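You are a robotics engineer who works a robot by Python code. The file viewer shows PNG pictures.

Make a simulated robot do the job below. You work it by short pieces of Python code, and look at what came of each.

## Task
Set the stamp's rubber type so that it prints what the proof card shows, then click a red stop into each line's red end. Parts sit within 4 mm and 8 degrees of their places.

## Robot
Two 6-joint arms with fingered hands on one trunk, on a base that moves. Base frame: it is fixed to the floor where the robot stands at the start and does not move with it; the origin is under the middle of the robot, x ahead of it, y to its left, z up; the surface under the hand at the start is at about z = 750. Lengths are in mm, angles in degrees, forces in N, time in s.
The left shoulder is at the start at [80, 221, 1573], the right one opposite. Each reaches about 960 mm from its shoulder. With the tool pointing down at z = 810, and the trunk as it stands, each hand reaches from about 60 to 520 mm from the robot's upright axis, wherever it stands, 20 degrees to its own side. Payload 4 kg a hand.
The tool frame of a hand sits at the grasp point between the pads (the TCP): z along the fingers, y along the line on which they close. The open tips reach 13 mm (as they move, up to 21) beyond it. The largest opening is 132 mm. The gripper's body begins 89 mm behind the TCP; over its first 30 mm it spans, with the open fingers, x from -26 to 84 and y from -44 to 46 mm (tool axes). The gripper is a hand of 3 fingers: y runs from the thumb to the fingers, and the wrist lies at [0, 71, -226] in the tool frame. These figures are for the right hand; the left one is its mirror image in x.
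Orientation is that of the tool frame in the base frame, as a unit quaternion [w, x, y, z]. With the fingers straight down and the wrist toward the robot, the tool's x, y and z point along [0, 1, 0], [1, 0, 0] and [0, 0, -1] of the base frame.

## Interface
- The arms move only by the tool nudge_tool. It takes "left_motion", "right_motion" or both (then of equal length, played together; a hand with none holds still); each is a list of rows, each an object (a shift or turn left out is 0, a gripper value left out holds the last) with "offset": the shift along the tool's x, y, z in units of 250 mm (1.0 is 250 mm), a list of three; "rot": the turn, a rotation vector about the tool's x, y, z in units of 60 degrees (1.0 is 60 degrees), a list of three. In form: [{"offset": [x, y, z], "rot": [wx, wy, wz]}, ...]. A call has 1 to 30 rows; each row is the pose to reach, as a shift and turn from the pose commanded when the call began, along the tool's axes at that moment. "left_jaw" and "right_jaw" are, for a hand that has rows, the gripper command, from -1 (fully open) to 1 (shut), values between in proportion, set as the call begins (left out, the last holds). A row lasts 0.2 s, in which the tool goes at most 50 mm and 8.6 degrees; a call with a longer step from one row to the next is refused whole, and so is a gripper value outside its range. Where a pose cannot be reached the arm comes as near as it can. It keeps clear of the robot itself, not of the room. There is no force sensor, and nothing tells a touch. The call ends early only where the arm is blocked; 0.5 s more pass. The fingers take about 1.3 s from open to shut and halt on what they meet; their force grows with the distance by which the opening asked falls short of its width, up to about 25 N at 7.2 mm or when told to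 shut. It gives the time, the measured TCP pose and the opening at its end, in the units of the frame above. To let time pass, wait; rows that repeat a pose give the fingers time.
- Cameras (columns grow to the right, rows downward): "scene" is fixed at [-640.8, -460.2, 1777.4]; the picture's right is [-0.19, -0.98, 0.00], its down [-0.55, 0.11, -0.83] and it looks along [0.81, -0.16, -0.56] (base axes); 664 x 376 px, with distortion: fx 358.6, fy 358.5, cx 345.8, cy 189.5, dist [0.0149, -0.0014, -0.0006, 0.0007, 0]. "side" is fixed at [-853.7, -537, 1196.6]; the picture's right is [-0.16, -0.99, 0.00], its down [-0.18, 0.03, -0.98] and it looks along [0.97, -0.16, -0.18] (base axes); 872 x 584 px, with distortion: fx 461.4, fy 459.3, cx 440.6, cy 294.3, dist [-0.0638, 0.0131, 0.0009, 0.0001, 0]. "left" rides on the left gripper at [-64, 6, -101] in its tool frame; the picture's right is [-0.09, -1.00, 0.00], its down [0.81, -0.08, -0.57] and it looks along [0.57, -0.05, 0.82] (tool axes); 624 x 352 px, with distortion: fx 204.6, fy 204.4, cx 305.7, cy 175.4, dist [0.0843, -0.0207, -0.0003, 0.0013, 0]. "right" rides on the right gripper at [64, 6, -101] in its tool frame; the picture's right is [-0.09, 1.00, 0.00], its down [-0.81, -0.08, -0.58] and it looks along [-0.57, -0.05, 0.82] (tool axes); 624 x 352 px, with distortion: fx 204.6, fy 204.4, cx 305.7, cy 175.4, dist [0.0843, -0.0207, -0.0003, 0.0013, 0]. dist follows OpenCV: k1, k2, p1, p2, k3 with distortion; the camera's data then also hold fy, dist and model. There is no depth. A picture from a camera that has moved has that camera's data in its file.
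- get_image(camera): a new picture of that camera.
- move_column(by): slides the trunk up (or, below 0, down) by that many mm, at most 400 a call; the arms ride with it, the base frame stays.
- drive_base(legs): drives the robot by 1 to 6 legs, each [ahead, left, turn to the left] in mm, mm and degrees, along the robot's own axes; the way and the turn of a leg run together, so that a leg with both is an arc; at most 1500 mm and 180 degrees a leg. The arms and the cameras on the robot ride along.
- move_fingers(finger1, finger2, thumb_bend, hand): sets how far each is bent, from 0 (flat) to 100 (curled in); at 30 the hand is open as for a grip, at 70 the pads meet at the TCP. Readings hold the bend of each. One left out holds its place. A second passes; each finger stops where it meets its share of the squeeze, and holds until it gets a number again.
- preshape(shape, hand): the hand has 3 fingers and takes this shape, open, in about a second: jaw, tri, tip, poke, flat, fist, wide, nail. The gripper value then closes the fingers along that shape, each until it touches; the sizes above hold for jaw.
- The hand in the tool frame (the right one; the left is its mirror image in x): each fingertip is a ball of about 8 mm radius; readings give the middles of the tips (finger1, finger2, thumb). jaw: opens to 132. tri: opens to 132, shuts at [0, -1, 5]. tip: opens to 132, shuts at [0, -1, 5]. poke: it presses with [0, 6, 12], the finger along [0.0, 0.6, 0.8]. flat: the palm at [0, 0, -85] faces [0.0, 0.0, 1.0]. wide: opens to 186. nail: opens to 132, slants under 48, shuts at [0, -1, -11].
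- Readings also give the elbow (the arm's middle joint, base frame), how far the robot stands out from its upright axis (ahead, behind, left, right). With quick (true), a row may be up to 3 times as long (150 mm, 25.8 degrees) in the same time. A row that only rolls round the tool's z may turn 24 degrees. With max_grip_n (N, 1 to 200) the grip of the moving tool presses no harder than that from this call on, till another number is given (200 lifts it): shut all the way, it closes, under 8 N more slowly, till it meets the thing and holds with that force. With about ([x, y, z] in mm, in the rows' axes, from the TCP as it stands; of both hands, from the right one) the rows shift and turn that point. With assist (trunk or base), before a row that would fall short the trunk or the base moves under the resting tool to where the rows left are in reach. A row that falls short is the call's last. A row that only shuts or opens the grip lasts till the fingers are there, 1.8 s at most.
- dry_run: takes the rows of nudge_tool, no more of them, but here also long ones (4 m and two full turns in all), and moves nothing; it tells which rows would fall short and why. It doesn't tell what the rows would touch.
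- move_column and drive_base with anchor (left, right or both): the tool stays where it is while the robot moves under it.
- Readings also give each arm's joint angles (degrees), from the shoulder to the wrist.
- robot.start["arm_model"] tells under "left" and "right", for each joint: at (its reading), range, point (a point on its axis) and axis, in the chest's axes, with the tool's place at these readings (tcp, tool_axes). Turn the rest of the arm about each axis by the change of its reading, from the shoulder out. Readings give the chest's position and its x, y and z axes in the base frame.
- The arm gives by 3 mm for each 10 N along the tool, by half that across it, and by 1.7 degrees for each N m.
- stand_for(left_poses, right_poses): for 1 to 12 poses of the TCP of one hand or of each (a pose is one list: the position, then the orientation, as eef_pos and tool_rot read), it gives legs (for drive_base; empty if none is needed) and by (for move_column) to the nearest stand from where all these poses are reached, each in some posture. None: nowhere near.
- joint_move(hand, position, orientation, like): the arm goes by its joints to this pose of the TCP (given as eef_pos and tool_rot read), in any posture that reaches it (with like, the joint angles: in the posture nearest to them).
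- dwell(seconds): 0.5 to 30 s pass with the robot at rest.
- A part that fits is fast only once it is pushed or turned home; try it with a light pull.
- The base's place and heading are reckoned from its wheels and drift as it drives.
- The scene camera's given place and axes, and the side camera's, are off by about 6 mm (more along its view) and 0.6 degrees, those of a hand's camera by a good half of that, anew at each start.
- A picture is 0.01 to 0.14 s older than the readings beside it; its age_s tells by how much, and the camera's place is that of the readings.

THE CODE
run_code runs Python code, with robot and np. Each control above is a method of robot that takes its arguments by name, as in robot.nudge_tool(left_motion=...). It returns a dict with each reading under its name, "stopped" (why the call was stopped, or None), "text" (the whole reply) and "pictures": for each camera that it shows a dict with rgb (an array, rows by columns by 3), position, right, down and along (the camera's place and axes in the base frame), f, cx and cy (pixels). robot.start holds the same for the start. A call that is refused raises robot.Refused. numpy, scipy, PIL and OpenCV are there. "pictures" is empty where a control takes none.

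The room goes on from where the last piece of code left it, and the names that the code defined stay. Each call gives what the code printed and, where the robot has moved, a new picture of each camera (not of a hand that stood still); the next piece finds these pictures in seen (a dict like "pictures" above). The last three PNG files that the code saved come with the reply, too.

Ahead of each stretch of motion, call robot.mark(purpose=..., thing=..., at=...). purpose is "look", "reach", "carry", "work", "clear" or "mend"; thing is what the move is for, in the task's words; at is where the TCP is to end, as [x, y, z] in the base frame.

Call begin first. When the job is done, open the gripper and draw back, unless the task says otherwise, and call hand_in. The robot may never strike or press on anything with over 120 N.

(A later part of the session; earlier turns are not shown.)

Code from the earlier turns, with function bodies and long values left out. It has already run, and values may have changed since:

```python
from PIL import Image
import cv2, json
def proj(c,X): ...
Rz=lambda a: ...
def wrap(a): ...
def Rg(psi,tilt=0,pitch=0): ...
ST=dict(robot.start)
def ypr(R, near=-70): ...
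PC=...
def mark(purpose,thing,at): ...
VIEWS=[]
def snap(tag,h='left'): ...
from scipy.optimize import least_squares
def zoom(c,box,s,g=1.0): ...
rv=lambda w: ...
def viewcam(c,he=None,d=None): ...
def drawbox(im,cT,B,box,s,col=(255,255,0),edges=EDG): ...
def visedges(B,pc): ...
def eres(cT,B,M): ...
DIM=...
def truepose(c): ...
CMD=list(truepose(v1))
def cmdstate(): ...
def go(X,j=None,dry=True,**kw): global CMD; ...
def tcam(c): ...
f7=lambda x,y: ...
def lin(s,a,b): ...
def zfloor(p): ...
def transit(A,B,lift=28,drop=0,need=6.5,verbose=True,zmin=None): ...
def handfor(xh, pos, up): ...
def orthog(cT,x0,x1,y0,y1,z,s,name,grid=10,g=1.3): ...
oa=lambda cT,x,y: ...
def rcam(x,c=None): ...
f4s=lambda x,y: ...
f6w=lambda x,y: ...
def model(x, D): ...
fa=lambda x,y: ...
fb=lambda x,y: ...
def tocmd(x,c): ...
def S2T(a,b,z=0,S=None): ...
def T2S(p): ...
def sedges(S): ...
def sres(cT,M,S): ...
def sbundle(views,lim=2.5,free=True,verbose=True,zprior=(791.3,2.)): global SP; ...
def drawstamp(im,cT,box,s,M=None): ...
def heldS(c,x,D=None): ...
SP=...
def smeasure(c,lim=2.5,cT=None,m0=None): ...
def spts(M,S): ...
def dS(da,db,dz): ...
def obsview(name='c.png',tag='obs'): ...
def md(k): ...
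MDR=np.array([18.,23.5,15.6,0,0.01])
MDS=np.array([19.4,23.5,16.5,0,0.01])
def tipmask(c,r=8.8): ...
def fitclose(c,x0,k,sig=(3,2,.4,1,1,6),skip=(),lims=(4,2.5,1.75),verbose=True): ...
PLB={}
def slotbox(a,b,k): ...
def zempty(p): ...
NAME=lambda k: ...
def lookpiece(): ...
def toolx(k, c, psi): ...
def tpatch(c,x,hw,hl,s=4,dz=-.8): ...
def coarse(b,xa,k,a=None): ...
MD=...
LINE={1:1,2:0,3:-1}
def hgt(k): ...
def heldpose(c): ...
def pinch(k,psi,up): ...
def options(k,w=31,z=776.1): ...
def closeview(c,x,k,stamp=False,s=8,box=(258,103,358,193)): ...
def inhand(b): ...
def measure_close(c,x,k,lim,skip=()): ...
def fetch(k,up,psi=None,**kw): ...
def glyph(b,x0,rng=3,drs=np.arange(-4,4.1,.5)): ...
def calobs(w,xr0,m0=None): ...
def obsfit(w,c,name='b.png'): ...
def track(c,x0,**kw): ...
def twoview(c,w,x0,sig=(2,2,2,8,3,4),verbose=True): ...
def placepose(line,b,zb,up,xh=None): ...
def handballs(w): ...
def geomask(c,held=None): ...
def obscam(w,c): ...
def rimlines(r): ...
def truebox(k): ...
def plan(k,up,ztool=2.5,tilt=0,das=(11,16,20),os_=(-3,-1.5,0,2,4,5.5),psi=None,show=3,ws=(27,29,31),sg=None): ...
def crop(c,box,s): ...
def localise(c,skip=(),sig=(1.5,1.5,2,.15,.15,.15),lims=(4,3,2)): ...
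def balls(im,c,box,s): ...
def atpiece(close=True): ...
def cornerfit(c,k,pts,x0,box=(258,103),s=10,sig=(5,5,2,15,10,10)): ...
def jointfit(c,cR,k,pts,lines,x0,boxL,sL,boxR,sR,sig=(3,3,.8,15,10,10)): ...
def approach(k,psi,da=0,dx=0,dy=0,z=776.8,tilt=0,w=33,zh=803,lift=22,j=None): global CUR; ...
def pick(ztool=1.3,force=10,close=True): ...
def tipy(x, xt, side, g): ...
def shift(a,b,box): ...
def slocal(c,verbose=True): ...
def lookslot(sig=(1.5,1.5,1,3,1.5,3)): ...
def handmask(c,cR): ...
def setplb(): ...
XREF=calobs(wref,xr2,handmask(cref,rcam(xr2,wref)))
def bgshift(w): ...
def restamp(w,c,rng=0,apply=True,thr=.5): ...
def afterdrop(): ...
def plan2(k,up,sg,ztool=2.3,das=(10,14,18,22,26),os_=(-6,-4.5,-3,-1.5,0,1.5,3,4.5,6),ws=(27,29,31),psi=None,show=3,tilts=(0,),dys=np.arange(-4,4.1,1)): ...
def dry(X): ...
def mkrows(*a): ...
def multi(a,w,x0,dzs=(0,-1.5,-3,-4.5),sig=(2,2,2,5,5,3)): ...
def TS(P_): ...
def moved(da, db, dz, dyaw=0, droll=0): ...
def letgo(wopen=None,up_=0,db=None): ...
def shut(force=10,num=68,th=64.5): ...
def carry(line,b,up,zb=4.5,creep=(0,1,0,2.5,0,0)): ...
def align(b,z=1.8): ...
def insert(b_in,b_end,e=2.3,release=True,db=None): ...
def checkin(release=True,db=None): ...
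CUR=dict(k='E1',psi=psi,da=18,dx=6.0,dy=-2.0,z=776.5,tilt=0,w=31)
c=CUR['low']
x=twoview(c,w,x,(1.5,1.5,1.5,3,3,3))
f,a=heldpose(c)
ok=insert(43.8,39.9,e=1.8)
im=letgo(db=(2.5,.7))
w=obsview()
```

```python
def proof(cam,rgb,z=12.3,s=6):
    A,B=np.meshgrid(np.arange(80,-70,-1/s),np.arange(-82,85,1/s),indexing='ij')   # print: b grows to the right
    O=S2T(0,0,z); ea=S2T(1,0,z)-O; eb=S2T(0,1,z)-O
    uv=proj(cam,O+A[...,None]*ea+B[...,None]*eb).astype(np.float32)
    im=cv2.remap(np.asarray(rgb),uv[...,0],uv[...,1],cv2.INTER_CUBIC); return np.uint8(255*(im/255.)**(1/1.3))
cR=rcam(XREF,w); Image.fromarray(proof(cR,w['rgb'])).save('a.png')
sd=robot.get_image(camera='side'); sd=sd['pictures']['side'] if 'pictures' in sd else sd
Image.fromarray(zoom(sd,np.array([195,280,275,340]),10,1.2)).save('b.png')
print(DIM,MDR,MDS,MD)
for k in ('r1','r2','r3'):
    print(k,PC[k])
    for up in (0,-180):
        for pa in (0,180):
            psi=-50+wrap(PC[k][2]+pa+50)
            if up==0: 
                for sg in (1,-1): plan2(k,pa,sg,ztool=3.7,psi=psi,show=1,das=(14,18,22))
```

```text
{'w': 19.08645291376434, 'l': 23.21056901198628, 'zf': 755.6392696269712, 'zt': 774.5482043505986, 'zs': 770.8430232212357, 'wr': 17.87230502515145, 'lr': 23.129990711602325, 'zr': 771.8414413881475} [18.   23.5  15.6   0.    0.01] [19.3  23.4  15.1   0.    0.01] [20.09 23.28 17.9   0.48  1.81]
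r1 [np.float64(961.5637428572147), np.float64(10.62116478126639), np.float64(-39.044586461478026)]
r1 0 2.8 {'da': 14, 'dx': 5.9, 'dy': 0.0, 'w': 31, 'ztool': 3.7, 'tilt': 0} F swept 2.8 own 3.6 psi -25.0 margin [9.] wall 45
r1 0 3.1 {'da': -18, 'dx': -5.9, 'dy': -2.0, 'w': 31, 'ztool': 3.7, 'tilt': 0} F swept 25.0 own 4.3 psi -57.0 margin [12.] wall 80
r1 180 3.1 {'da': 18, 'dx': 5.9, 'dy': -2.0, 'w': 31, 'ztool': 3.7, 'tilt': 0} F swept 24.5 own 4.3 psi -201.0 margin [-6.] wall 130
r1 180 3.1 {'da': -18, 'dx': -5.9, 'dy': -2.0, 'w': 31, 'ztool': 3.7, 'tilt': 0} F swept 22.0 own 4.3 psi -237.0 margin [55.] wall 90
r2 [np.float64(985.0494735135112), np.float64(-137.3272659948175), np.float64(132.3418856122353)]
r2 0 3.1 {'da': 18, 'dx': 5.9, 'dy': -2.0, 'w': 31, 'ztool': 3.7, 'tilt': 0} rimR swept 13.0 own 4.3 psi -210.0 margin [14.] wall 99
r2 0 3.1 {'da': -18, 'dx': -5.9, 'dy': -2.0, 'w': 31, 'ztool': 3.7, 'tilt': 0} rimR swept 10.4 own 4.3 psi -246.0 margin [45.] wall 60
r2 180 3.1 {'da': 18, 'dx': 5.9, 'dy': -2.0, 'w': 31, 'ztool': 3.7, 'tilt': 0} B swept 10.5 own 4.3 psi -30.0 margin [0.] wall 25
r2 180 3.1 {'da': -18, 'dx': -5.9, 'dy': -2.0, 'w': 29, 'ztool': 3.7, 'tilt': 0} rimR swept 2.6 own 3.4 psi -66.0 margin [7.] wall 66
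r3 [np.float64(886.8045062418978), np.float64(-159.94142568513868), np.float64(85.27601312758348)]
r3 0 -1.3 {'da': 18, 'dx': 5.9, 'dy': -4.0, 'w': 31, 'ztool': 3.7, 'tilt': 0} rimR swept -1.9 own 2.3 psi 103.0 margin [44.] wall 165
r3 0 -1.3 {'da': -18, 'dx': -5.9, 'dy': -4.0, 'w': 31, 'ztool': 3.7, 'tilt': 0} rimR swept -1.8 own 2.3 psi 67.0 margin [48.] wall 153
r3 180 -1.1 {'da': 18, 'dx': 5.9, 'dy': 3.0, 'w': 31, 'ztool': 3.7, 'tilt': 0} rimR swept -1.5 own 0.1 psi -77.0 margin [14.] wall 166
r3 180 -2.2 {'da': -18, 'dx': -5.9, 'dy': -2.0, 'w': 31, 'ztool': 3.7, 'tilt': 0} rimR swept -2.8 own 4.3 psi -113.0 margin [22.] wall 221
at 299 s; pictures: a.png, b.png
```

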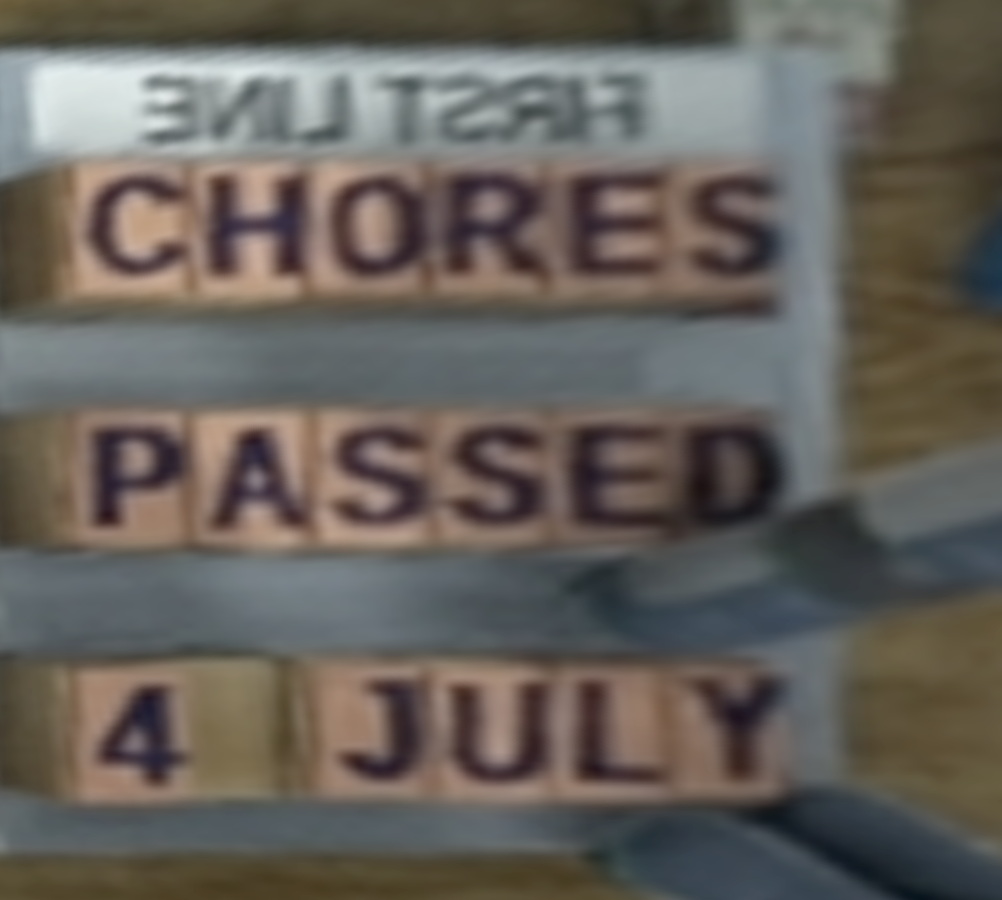

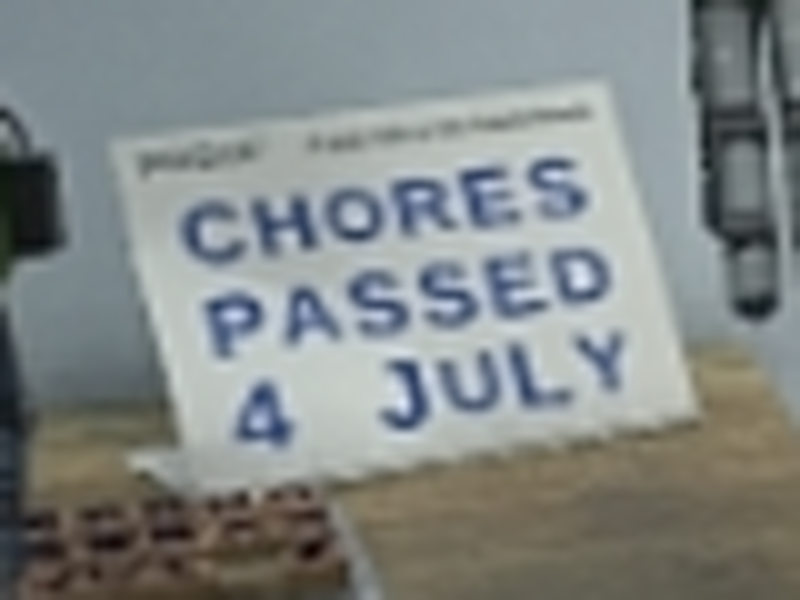

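```python
fetch('r1',-180,psi=PC['r1'][2],da=-18,dx=-5.9,dy=-1.6,w=31,ztool=3.7,close=False)
w=obsview()
```

```text
planned [956.6    7.05 775.54 -57.04   0.     0.  ] ('7', 23.7)
transit (0, 1, 0, 0) margin 8.1 wall 80 rows 21
t 304.4 rows 21 margin 7 read-cmd [ 2.3 -0.3  0.8  0.2  0.1 -0. ] open 29.0 chest 1537.9
r1 moved [0.9 1.  0.1] n 13 rms 0.38 true-cmd [ 0.7 -0.5  0.4] d [-1.58 -0.64 -0.72 -0.05  0.05  0.  ]
clearance ('7', 24.7)
t 305.7 rows 4 margin 8 read-cmd [-0.3  1.9  0.6  0.2  0.1  0. ] open 31.6 chest 1537.9
{'F': 16, '7': 11, 'B': 5} d [-0.81 -1.71 -0.07  0.04  0.01  0.  ] p0 [957.1   9.6 775.5] true [956.3   7.9 775.5] sd [0.15 0.13 0.23 0.09 0.11 0.07]
in hand [  6.37  -0.01   3.09  -0.02   0.08 -17.68] n 26 rms 0.59
too high by -0.1
NOT CLOSED [  7.22   0.21   3.62  -0.02  -0.07 -18.01]
at 306 s; pictures: scene, left, side, a.png, c.png
```

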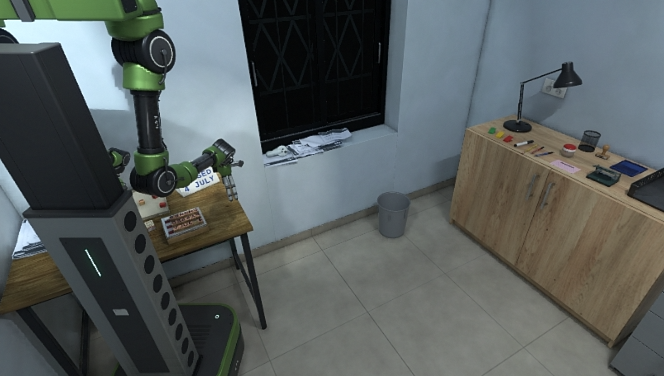

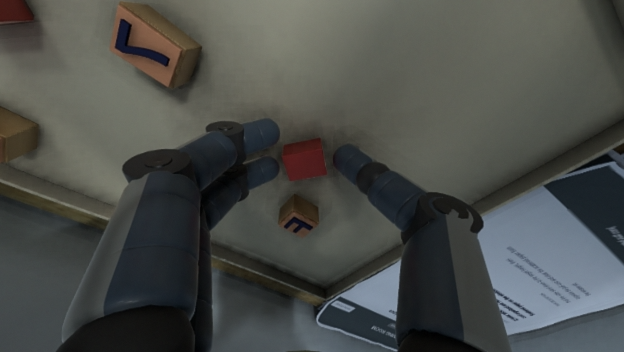

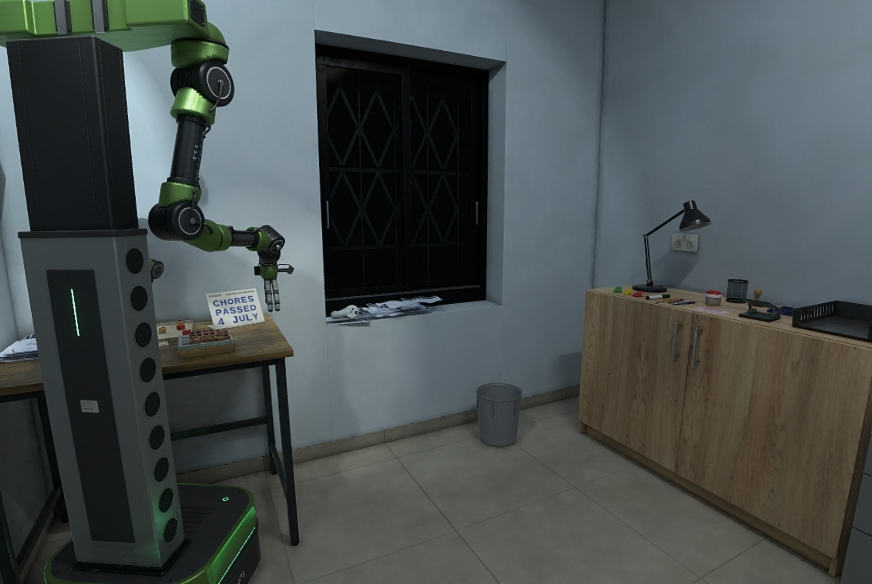

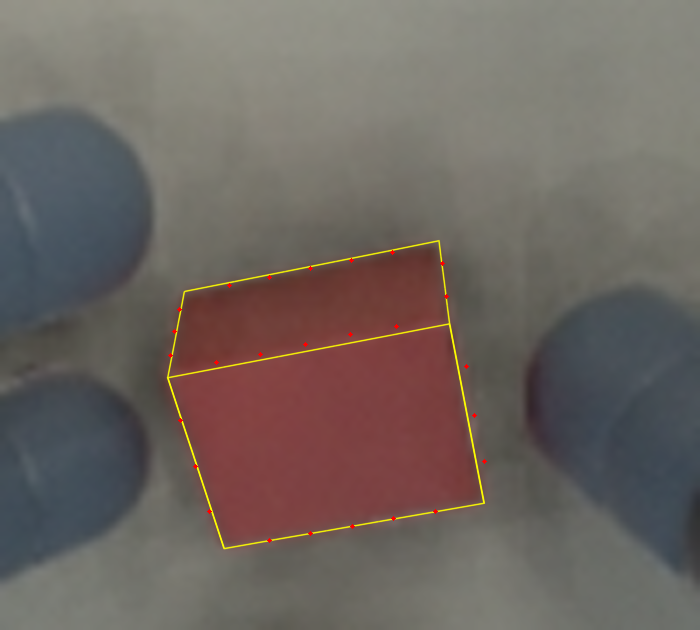

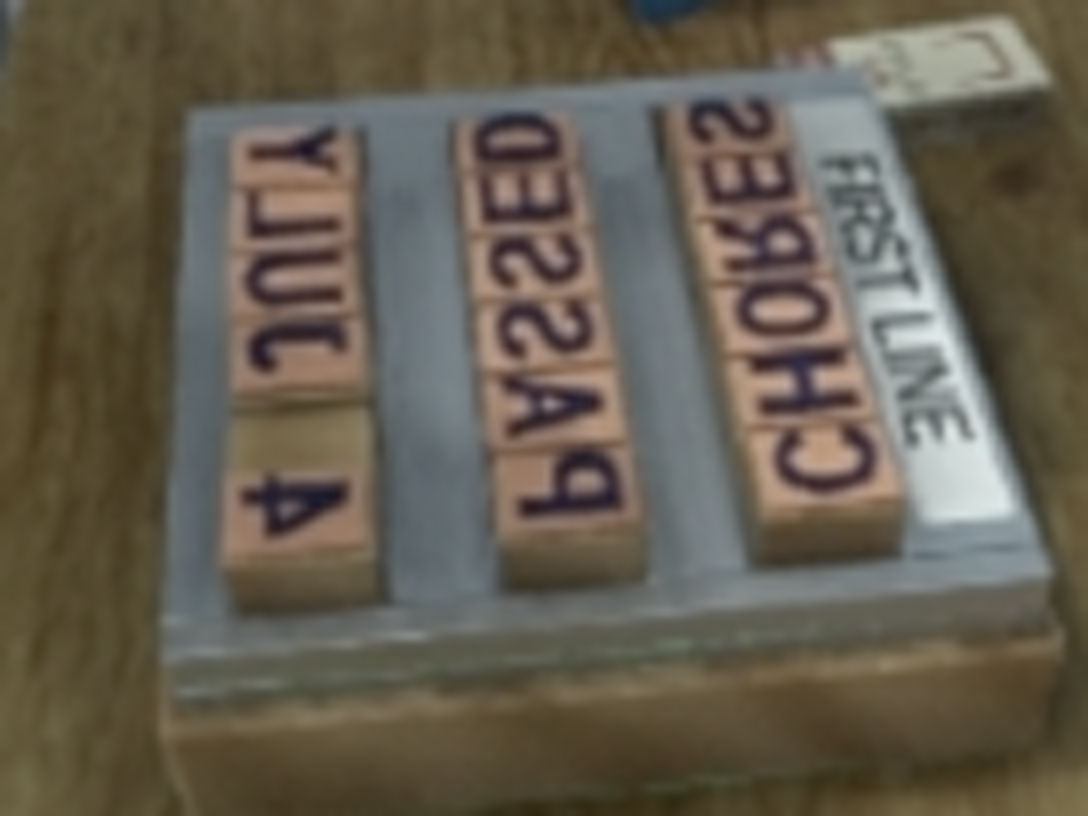

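```python
a=CUR['at']; ct=tcam(a); zfoot=truepose(a)[0][2]-DIM['zf']; print(zfoot)
y=np.r_[CUR['xa'][[0,1,5]],MDR[:3]]
for lim in (2.5,1.75,1.25):
    MDR[:3]=y[3:]; x=np.array([y[0],y[1],zfoot-y[5],0,0,y[2]]); M=measure_close(a,x,'r1',lim,())
    f=lambda y:eres(ct,model(np.array([y[0],y[1],zfoot-y[5],0,0,y[2]]),np.r_[y[3:],0,.01]),M)
    s_=least_squares(f,y); y=s_.x; print(y.round(2),len(M),s_.fun.std().round(2),np.sqrt(np.diag(np.linalg.inv(s_.jac.T@s_.jac))).round(2)*.3)
MDR[:3]=y[3:]; x=np.array([y[0],y[1],zfoot-y[5],0,0,y[2]]); a['M']=M
Image.fromarray(closeview(a,x,'r1',s=12,box=(270,125,340,195))).save('a.png')
Image.fromarray(closeview({k:v for k,v in a.items() if k!='M'},None,'r1',s=12,box=(270,125,340,195))).save('b.png')
```

```text
19.816000266219703
[  7.69  -0.33 -18.57  19.06  24.57  14.19] 26 0.23 [0.14 0.06 0.43 0.16 0.12 0.24]
[  7.7   -0.32 -18.64  19.07  24.62  14.17] 25 0.23 [0.14 0.06 0.43 0.16 0.13 0.24]
[  7.7   -0.32 -18.65  19.07  24.62  14.17] 25 0.23 [0.14 0.06 0.43 0.16 0.13 0.24]
at 306 s; pictures: a.png, b.png
```

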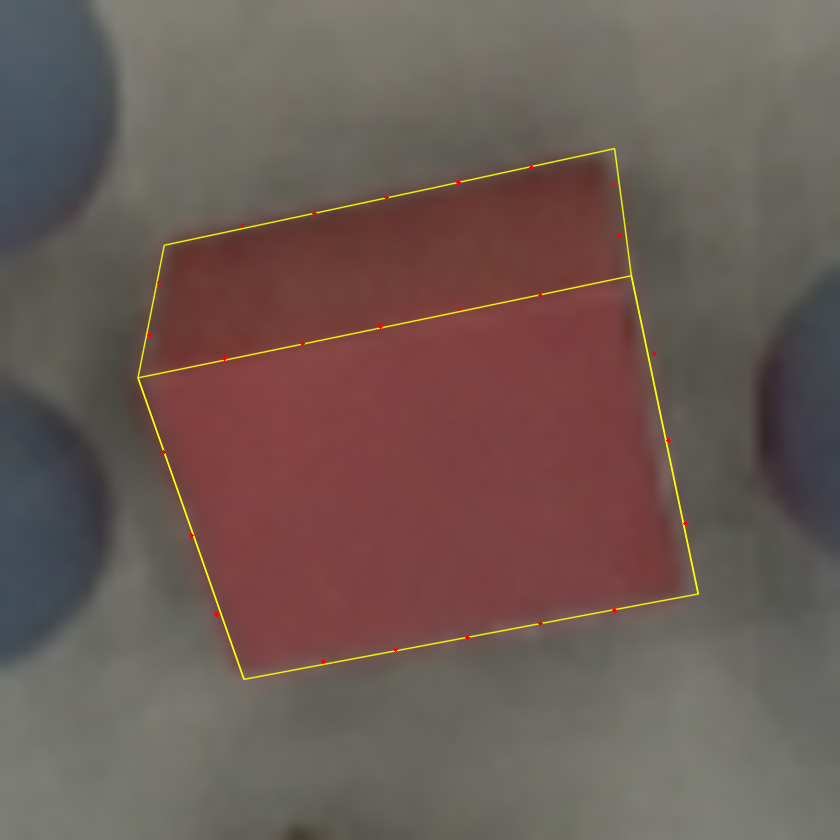

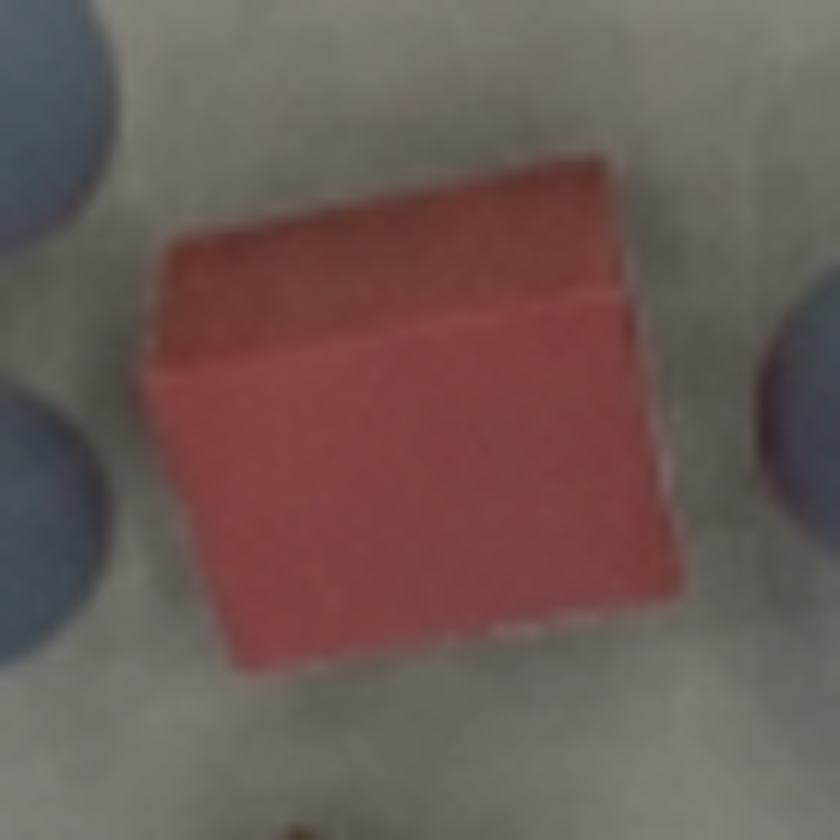

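```python
Pm=model(x,MDR); print((proj(ct,Pm[:8])+.5-[270,125])*12)
def dimfit(c,pts,zfoot,y0,box=(270,125),s=12):
    idx=list(pts); uv=np.array([pts[i] for i in idx])/s+np.array(box)-.5; ct=tcam(c)
    f=lambda y:(proj(ct,model(np.array([y[0],y[1],zfoot-y[5],0,0,y[2]]),np.r_[y[3:],0,.01])[idx])-uv).ravel()
    s_=least_squares(f,y0); print(s_.x.round(2),s_.fun.round(2)); return s_.x
UV=(proj(ct,Pm[:8])+.5-[270,125])*12
picks=[(168,241),(607,156),(140,374),(632,290),(237,673),(686,595)]
pts={int(np.argmin(np.linalg.norm(UV-p,axis=1)+np.array([999 if i in(0,3) else 0 for i in range(8)]))):p for p in picks}; print(pts)
y2=dimfit(a,pts,zfoot,y)
im=np.asarray(a['rgb'])[125:195,270:340].astype(np.float32); Y_=im@[.299,.587,.114]
Image.fromarray(np.uint8(np.clip((cv2.resize(Y_,None,fx=12,fy=12,interpolation=cv2.INTER_CUBIC)-35)*4,0,255))).save('b.png')
```

```text
[[259.48 532.56]
 [163.8  244.87]
 [614.24 148.16]
 [676.65 450.53]
 [243.6  678.86]
 [137.6  377.35]
 [630.97 275.26]
 [697.82 593.41]]
{1: (168, 241), 2: (607, 156), 5: (140, 374), 6: (632, 290), 4: (237, 673), 7: (686, 595)}
[  7.56  -0.08 -17.25  18.45  24.12  14.57] [-0.01 -0.03  0.38 -0.02  0.11  0.24 -0.29 -0.23 -0.08 -0.09 -0.08  0.13]
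at 306 s; pictures: b.png
```

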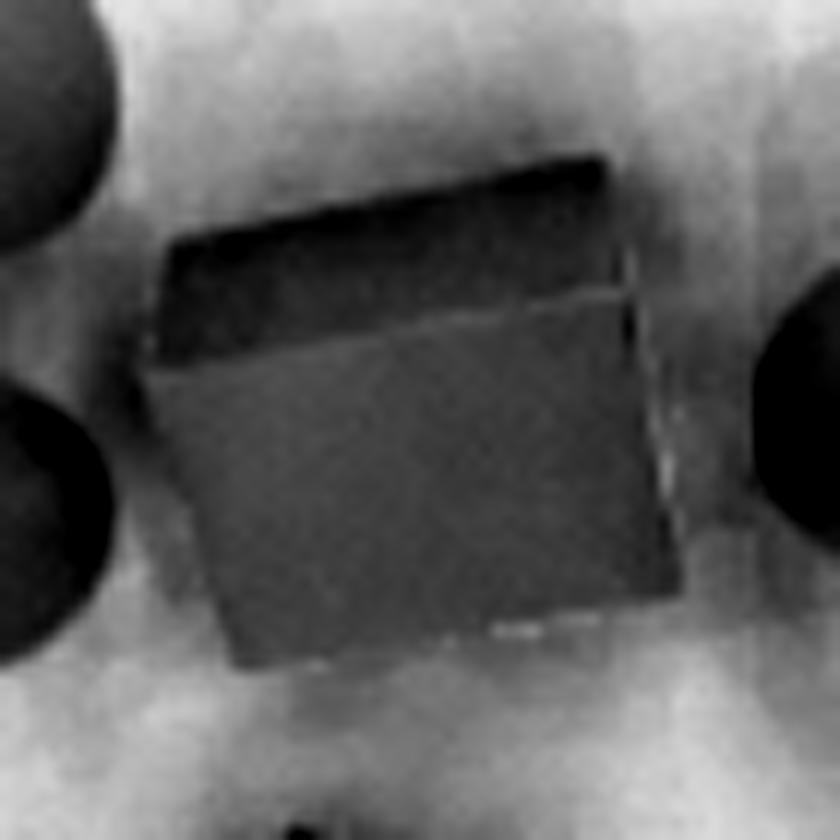

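```python
y2=dimfit(a,pts,zfoot-.8,y); MDRman=np.r_[y2[3:],0,.01]
for lim in (2.,1.25):
    zf_=zfoot-.8; MDR[:3]=y[3:]; x=np.array([y[0],y[1],zf_-y[5],0,0,y[2]]); M=measure_close(a,x,'r1',lim,())
    f=lambda y:eres(ct,model(np.array([y[0],y[1],zf_-y[5],0,0,y[2]]),np.r_[y[3:],0,.01]),M)
    y=least_squares(f,y).x; print(y.round(2))
MDR[:3]=y[3:]; CUR['xa']=np.array([y[0],y[1],zf_-y[5],0,0,y[2]]); print(CUR['xa'])
_hgt=hgt
def hgt(k): return MDR[2]+.8 if k[0]=='r' else _hgt(k)
im=shut(num=68.5,th=65.2); Image.fromarray(im).save('a.png')
```

```text
[  7.11  -0.04 -17.25  18.32  23.96  14.47] [-0.01 -0.03  0.38 -0.02  0.11  0.24 -0.29 -0.23 -0.08 -0.09 -0.08  0.13]
[  7.25  -0.29 -18.67  18.94  24.45  14.08]
[  7.25  -0.29 -18.64  18.94  24.45  14.08]
[  7.25  -0.29   4.94   0.     0.   -18.64]
t 307.0 [[-11.9, 23.0, 4.8], [12.4, 18.1, 7.1], [-0.9, -16.3, 4.2]] [61.0, 63.0, 66.0]
coarse 0.92 [  7.85   0.31   4.94   0.     0.   -20.64]
in hand [  7.66   0.35   5.13   0.65   0.11 -21.13] n 22 rms 0.2
at 307 s; pictures: scene, left, side, a.png
```

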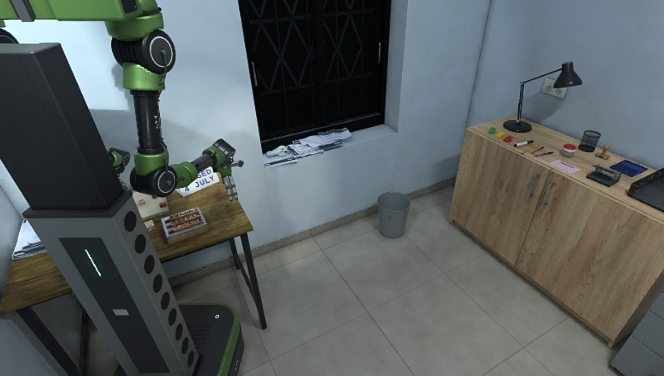

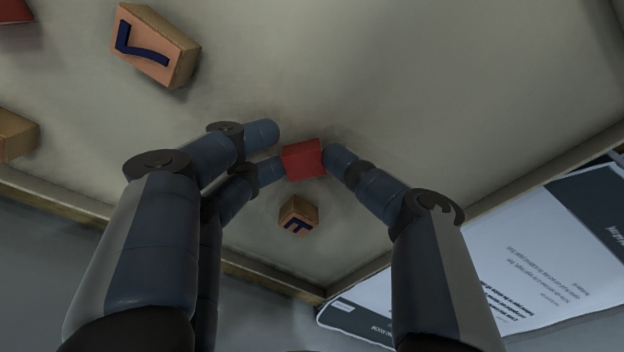

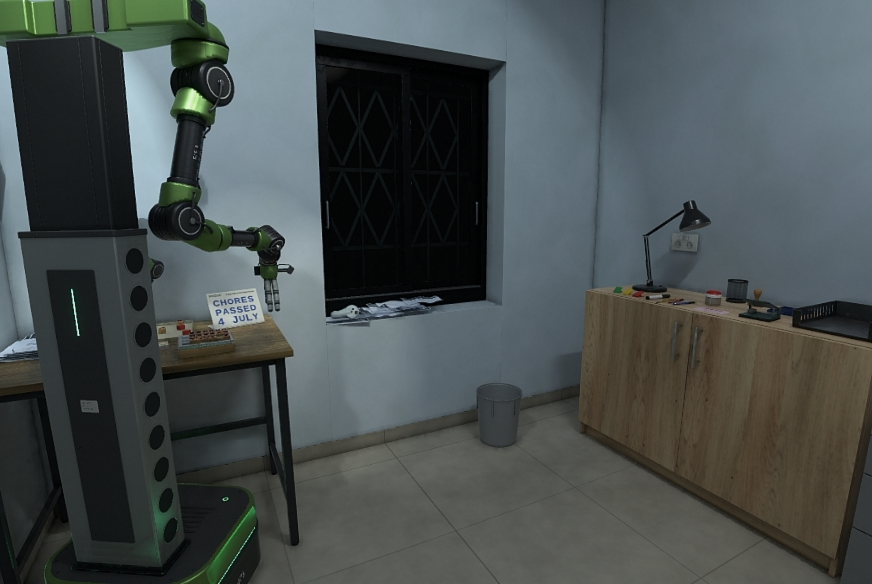

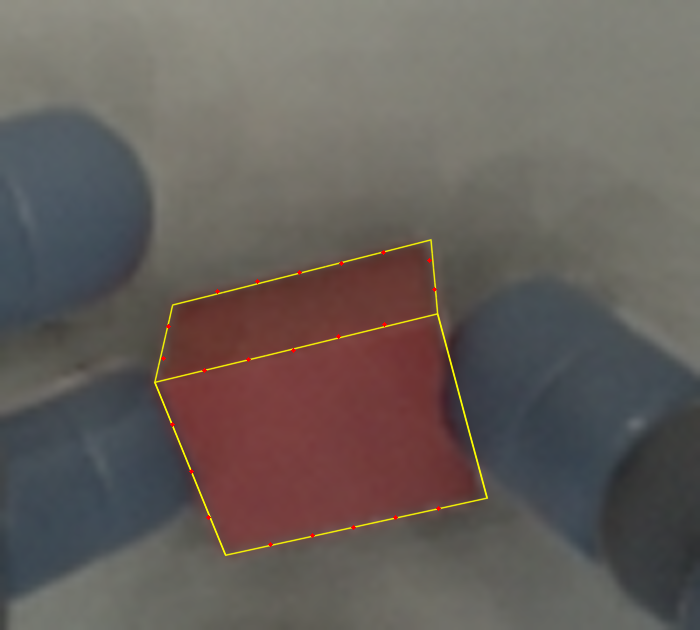

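```python
A0=0
c=carry(3,62.7,-180,zb=4.5,creep=(0,.6,0,1.5,0,0))
```

```text
transit (0, 1, 0, 0) margin 6.7 wall 79 rows 24
t 312.3 rows 24 margin 6 read-cmd [-0.5  0.4  0.9  0.3  0.   0. ] open 26.1 chest 1538.0
stamp shift [ 0.02  0.06 -0.1 ] edges 20 rms 0.09 bg [ 0.   -0.25] 
stamp edges 23 rms 0.3 d [ 0.98 -0.31  0.32  0.01 -0.07 -0.05] sd [0.24 0.15 0.28]
in hand [  8.11   1.4    5.14   5.8   -3.88 -23.03] n 24 rms 0.36
foot a,b,z [ 0.18 64.3   4.69] angles [ 2.15 -3.16  4.36] true-cmd [ 1.71 -0.07  1.76]
[[-11.9, 23.0, 4.8], [11.5, 19.1, 6.5], [-0.3, -15.9, 3.8]] [61.0, 63.0, 65.0]
at 312 s; pictures: scene, left, side, a.png, b.png
```

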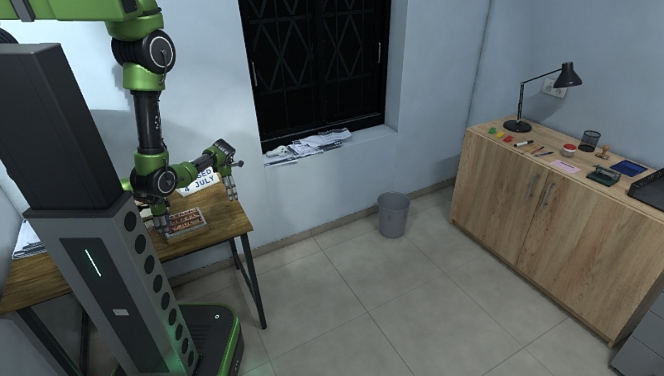

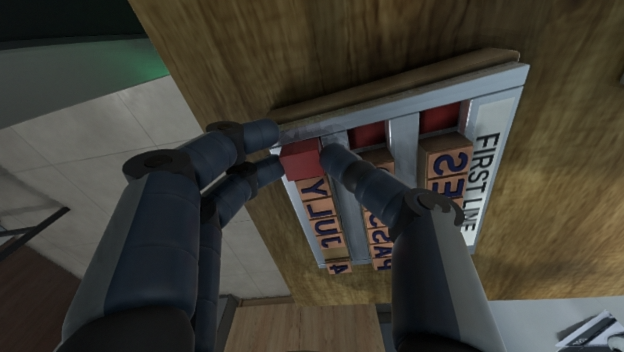

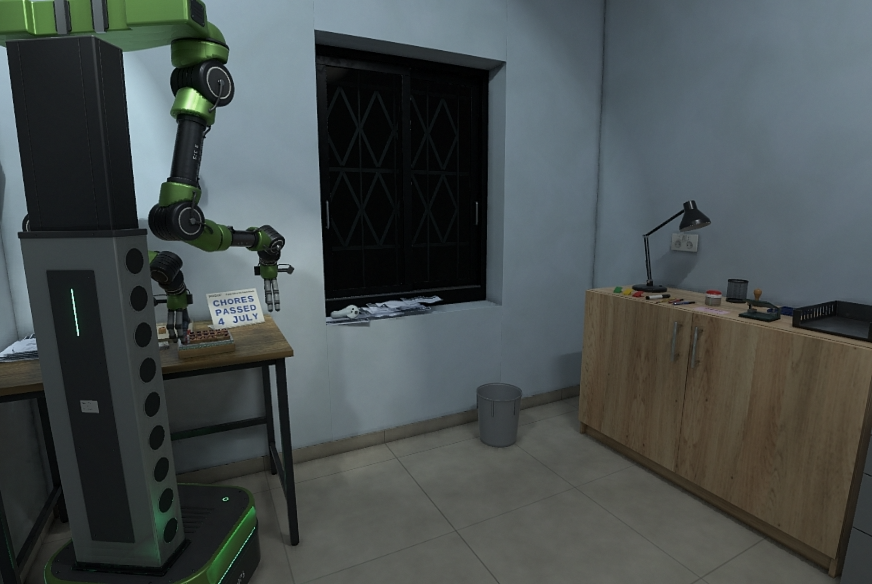

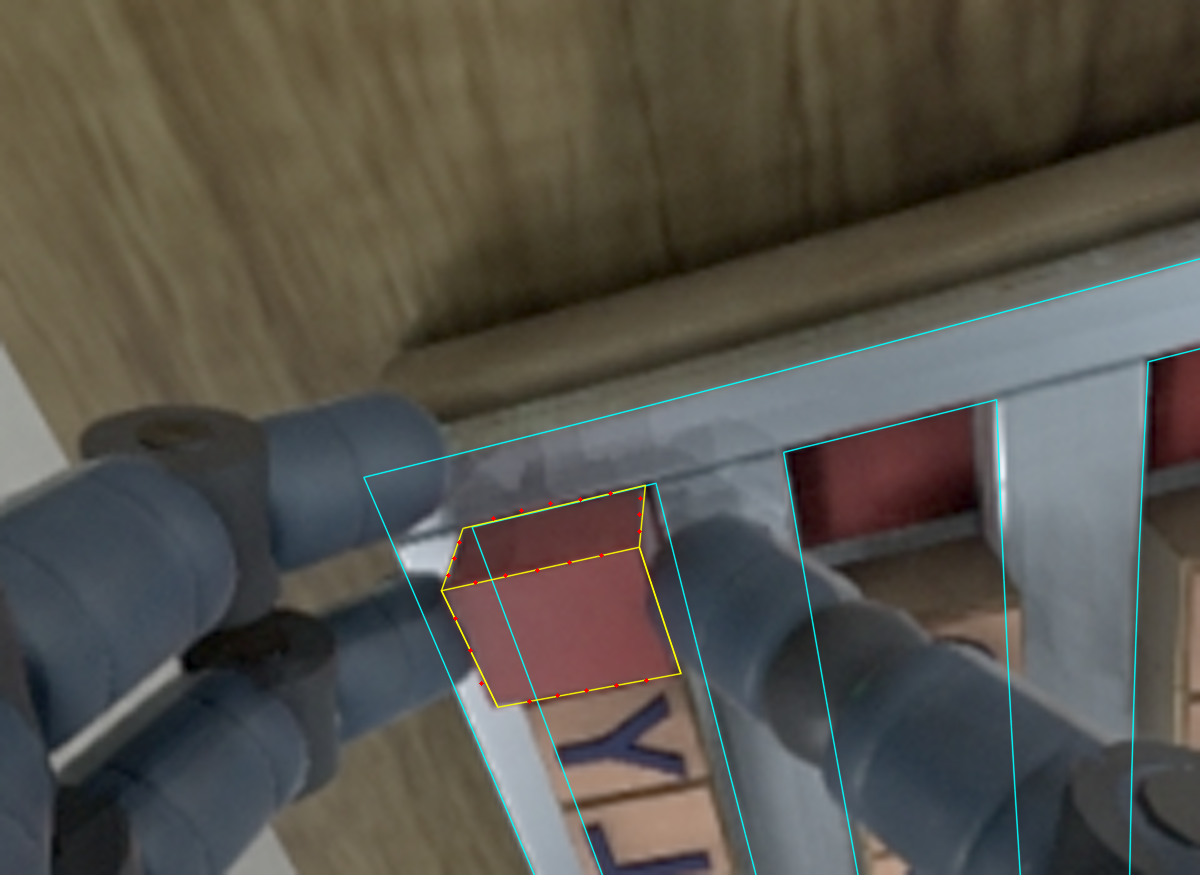

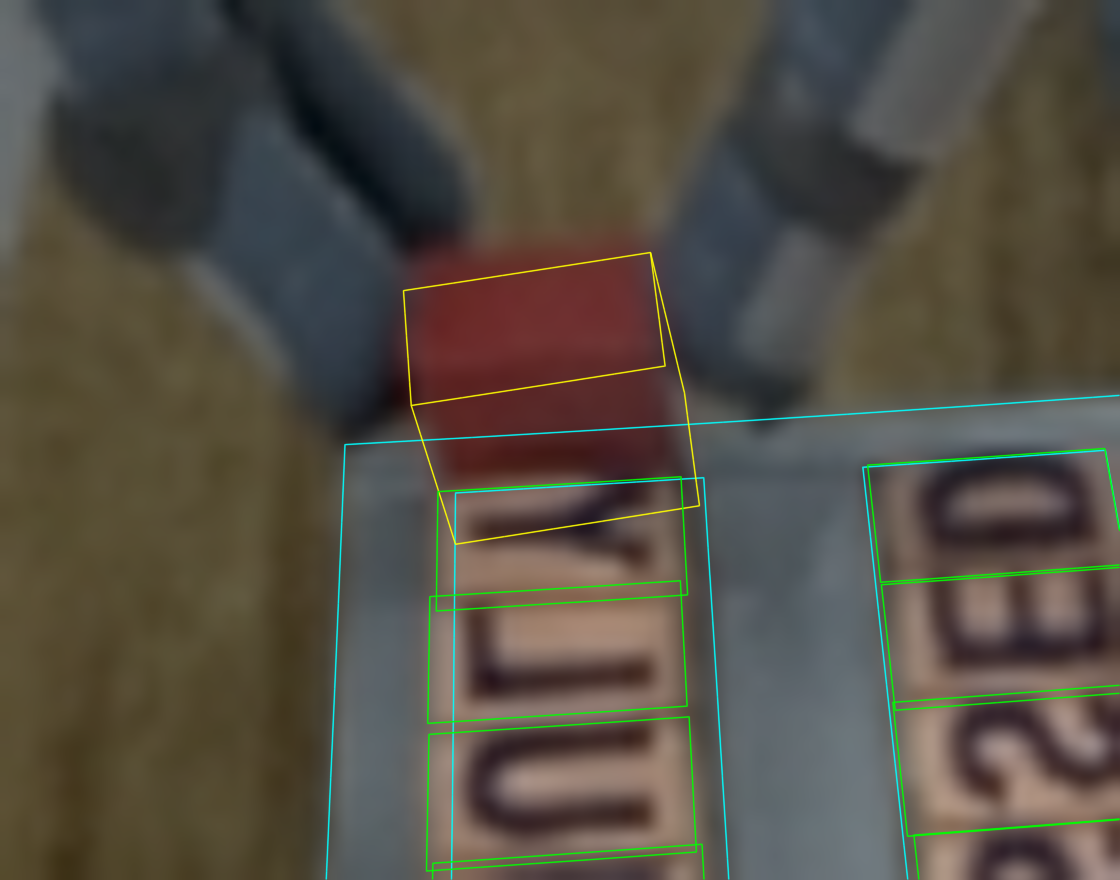

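```python
w=[v for v in VIEWS if v['hand']=='right'][-1]
def lumaz(c,box,s,lo=20,gain=2.6):
    im=np.asarray(c['rgb'])[box[1]:box[3],box[0]:box[2]].astype(np.float32)
    return np.uint8(np.clip((cv2.resize(im,None,fx=s,fy=s,interpolation=cv2.INTER_CUBIC)-lo)*gain,0,255))
BL=(270,125,340,195)
Image.fromarray(lumaz(c,BL,12,15,2.2)).save('a.png')
cR=obscam(w,c); p,R=truepose(c); cen=proj(cR,p+R@CUR['xh'][:3]); BR=tuple(np.int32([cen[0]-20,cen[1]-24,cen[0]+20,cen[1]+12])); print(BR,cen)
im=lumaz(w,BR,24,15,2.2); Image.fromarray(im).save('b.png')
im2=im.copy(); drawstamp(im2,cR,np.array(BR),24); Bh=p+model(CUR['xh'],MDR)@R.T; drawbox(im2,cR,Bh[:8],np.array(BR),24,edges=[e[:2] for e in visedges(Bh[:8],cR['position'])]); Image.fromarray(im2).save('c.png')
print(((proj(cR,Bh[:8])+.5-BR[:2])*24).round())
```

```text
(np.int32(332), np.int32(260), np.int32(372), np.int32(296)) [352.17 284.98]
[[612. 287.]
 [625. 458.]
 [269. 514.]
 [246. 345.]
 [679. 495.]
 [690. 667.]
 [320. 725.]
 [298. 554.]]
at 312 s; pictures: a.png, b.png, c.png
```

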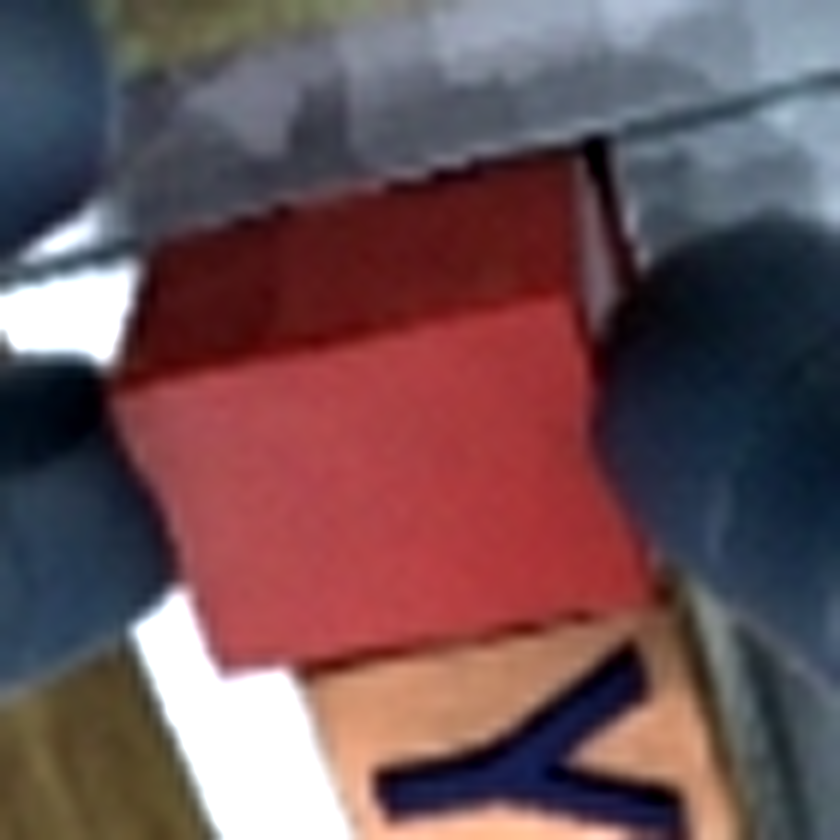

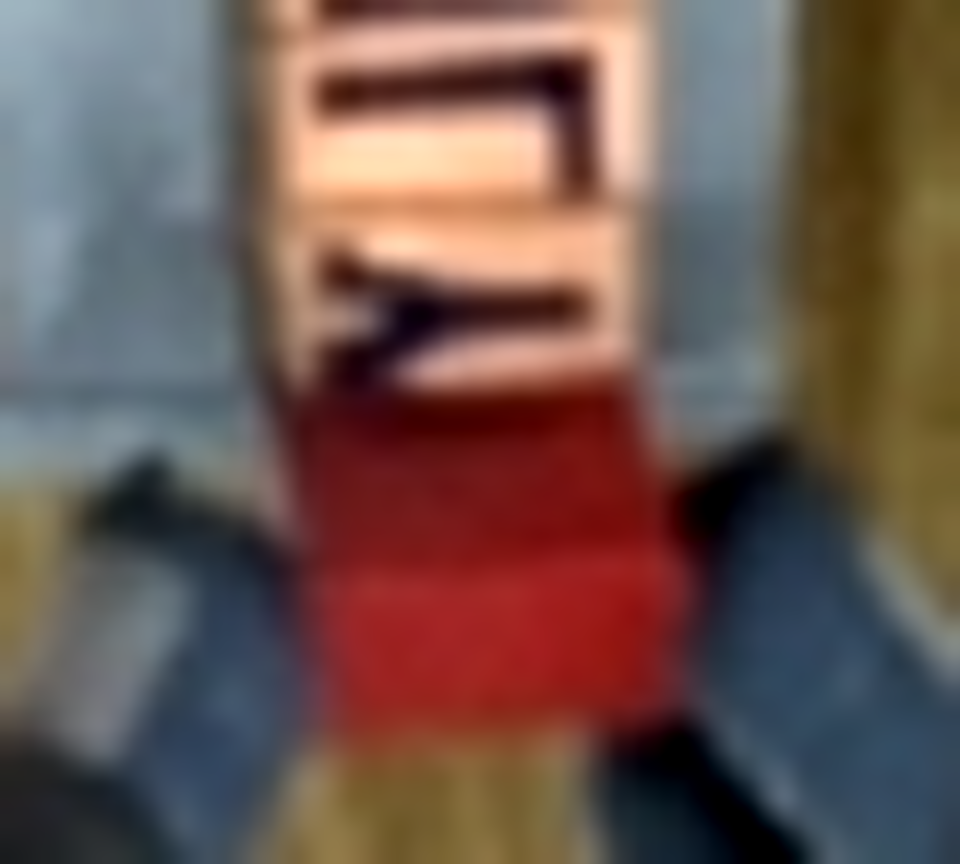

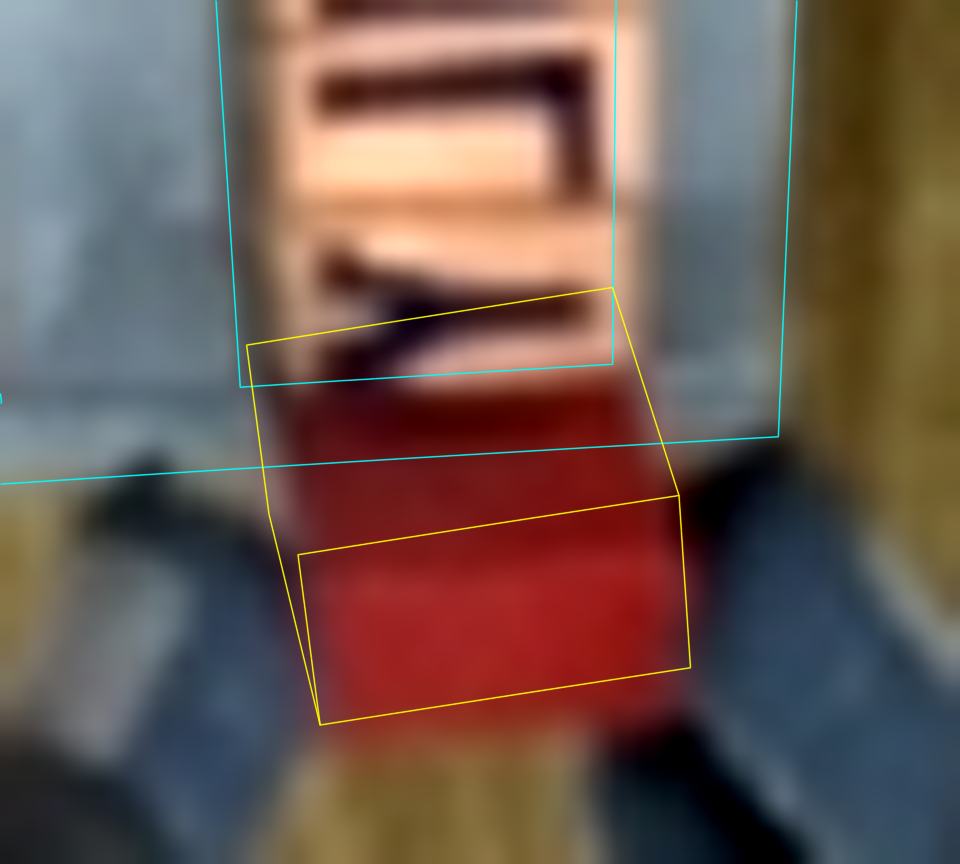

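```python
def jfit(c,cR,pts,lines,x0,boxR,sR=24,boxL=BL,sL=12,sig=(3,3,3,8,8,8),dsig=(.3,.3,1),off=(0,.3),D0=None):
    idx=list(pts); uv=np.array([pts[i] for i in idx])/sL+np.array(boxL[:2])-.5; ct=tcam(c); p,R=truepose(c); D0=MDRman[:3] if D0 is None else D0
    def f(x):
        Pm=model(x[:6],np.r_[x[6:9],0,.01]); Q=proj(cR,p+Pm@R.T)+off; e=[]
        for (i,j),q in lines:
            q=np.array(q)/sR+np.array(boxR[:2])-.5; d=Q[j]-Q[i]; n=np.array([-d[1],d[0]])/np.linalg.norm(d); e.append((q-Q[i])@n/.3)
        return np.r_[((proj(ct,Pm[idx])-uv)/.3).ravel(),e,(x[:6]-x0)/np.array(sig),(x[6:]-D0)/np.array(dsig)]
    s_=least_squares(f,np.r_[x0,D0]); print(s_.x.round(2),'\n',s_.fun.round(1),'\n sd',np.sqrt(np.diag(np.linalg.inv(s_.jac.T@s_.jac))).round(2)); return s_.x
pts={1:(150,243),2:(574,152),5:(107,392),6:(575,297),4:(224,675),7:(662,600)}
lines=[((4,7),(380,578)),((4,7),(620,556)),((5,6),(370,742)),((5,6),(570,727)),((0,4),(650,440))]
z_=jfit(c,cR,pts,lines,CUR['xh'],BR)
MDRauto=MDR.copy(); MDR[:3]=z_[6:]; CUR['xh']=z_[:6]; f,an=heldpose(c); print(f-[-SP['pitch'],0,0],an+[180,0,0])
```

```text
[  7.2    1.58   3.67   3.42  -2.75 -20.74  18.39  23.47  14.33] 
 [-0.4  0.4  1.5 -0.5 -0.5  0.3  0.2 -0.1  0.2  0.3 -0.9 -0.3 -0.1  0.1 -0.  -0.3  0.3 -0.3  0.1 -0.5 -0.3  0.1  0.3  0.2 -1.6 -0.1] 
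 sd [0.13 0.09 0.17 0.63 0.76 0.43 0.18 0.15 0.4 ]
[-0.24 65.01  5.87] [-0.22 -2.53  1.76]
at 312 s; pictures: none, as the robot has not moved
```

```python
def hgt(k): return 15.8 if k[0]=='r' else _hgt(k)
def nails(X,T=None):
    T=np.array(ST['left_fingertips'] if T is None else T); N=T+[[0,.5,11],[0,.5,11],[0,-1.5,13]]
    return np.array([T2S(X[:3]+Rg(*X[3:6])@n) for n in N]).round(1),np.array([T2S(X[:3]+Rg(*X[3:6])@n) for n in T]).round(1)
A0=.35
X=placepose(3,61,-2,-180); print(X,cmdstate()); print(*nails(X),sep='\n')
```

```text
[ 625.05 -159.73  806.56 -197.96    3.3    -2.86] [ 622.05 -156.55  812.38 -198.42    0.28   -2.12]
[[-56.   86.2   1.7]
 [-60.8  62.9   1.2]
 [-22.   60.8  -0.7]]
[[-54.8  86.4  12.6]
 [-59.6  63.1  12.1]
 [-22.6  61.8  12.4]]
at 312 s; pictures: none, as the robot has not moved
```

```python
def footpose(line,b,zb,ori):
    k=CUR['k']; x=CUR['xh']; ft=x[:3]+rv(x[3:])@[0,0,hgt(k)]
    return np.r_[S2T(LINE[line]*SP['pitch']+A0,b,zb)-Rg(*ori)@ft,ori]
def pieceang(X): return ypr(Rz(-SP['yaw'])@Rg(*X[3:6])@rv(CUR['xh'][3:]),CUR['up'])-[CUR['up'],0,0]
ori=X[3:].copy(); ori[1]=1.2; ori[2]=-2.9
Xe=footpose(3,61,-2,ori); print(pieceang(Xe),nails(Xe)[0])
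P_=lambda b,z:tocmd(footpose(3,b,z,ori),c)
Xs=np.array([P_(62.3,3.8),P_(61,2.2),P_(61,.3),P_(61,-1.4),P_(61,-2)]); print(Xs-cmdstate())
go(Xs)
def stoplook(tag):
    global w,cR,BR
    k=CUR['k']; a=snap(tag+k); viewcam(a); w=snap('obs','right'); a['held']=CUR['low']['held']; restamp(w,a,rng=1.5); a['placed']=list(PLB.values()); slocal(a,False)
    cR=obscam(w,a); p,R=truepose(a); cen=proj(cR,S2T(LINE[CUR['line']]*SP['pitch'],61,12)); BR=tuple(np.int32([cen[0]-20,cen[1]-20,cen[0]+20,cen[1]+16]))
    Image.fromarray(lumaz(a,BL,12,15,2.2)).save('a.png'); Image.fromarray(lumaz(w,BR,24,15,2.2)).save('b.png')
    print('true-cmd',(p-CMD[0]).round(1),'tips',np.array(a['tips']).tolist(),a['bend'],'nails',nails(np.r_[p,ypr(R,cmdstate()[3])])[0].tolist()); return a
a=stoplook('in')
```

```text
[ 0.01 -1.98  0.7 ] [[-56.1  86.    2.4]
 [-60.8  62.8   1. ]
 [-22.   60.7  -0.4]]
[[ 1.02 -2.49 -1.52  0.28  0.89 -0.79]
 [ 1.08 -3.78 -3.12  0.28  0.89 -0.79]
 [ 1.08 -3.78 -5.02  0.28  0.89 -0.79]
 [ 1.08 -3.78 -6.72  0.28  0.89 -0.79]
 [ 1.08 -3.78 -7.32  0.28  0.89 -0.79]]
t 313.5 rows 5 margin 26 read-cmd [-0.2  0.8  0.2 -0.   0.   0.2] open 26.1 chest 1538.0
stamp shift [-0.02  0.05 -0.02] edges 19 rms 0.09 bg [ 0.   -0.25] 
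true-cmd [1.9 0.  2.7] tips [[-11.9, 23.0, 4.8], [11.5, 19.1, 6.5], [-0.3, -15.9, 3.8]] [61.0, 63.0, 65.0] nails [[-55.8, 86.3, 3.2], [-60.6, 63.0, 1.8], [-21.8, 60.7, 0.6]]
at 313 s; pictures: scene, left, side, a.png, b.png
```

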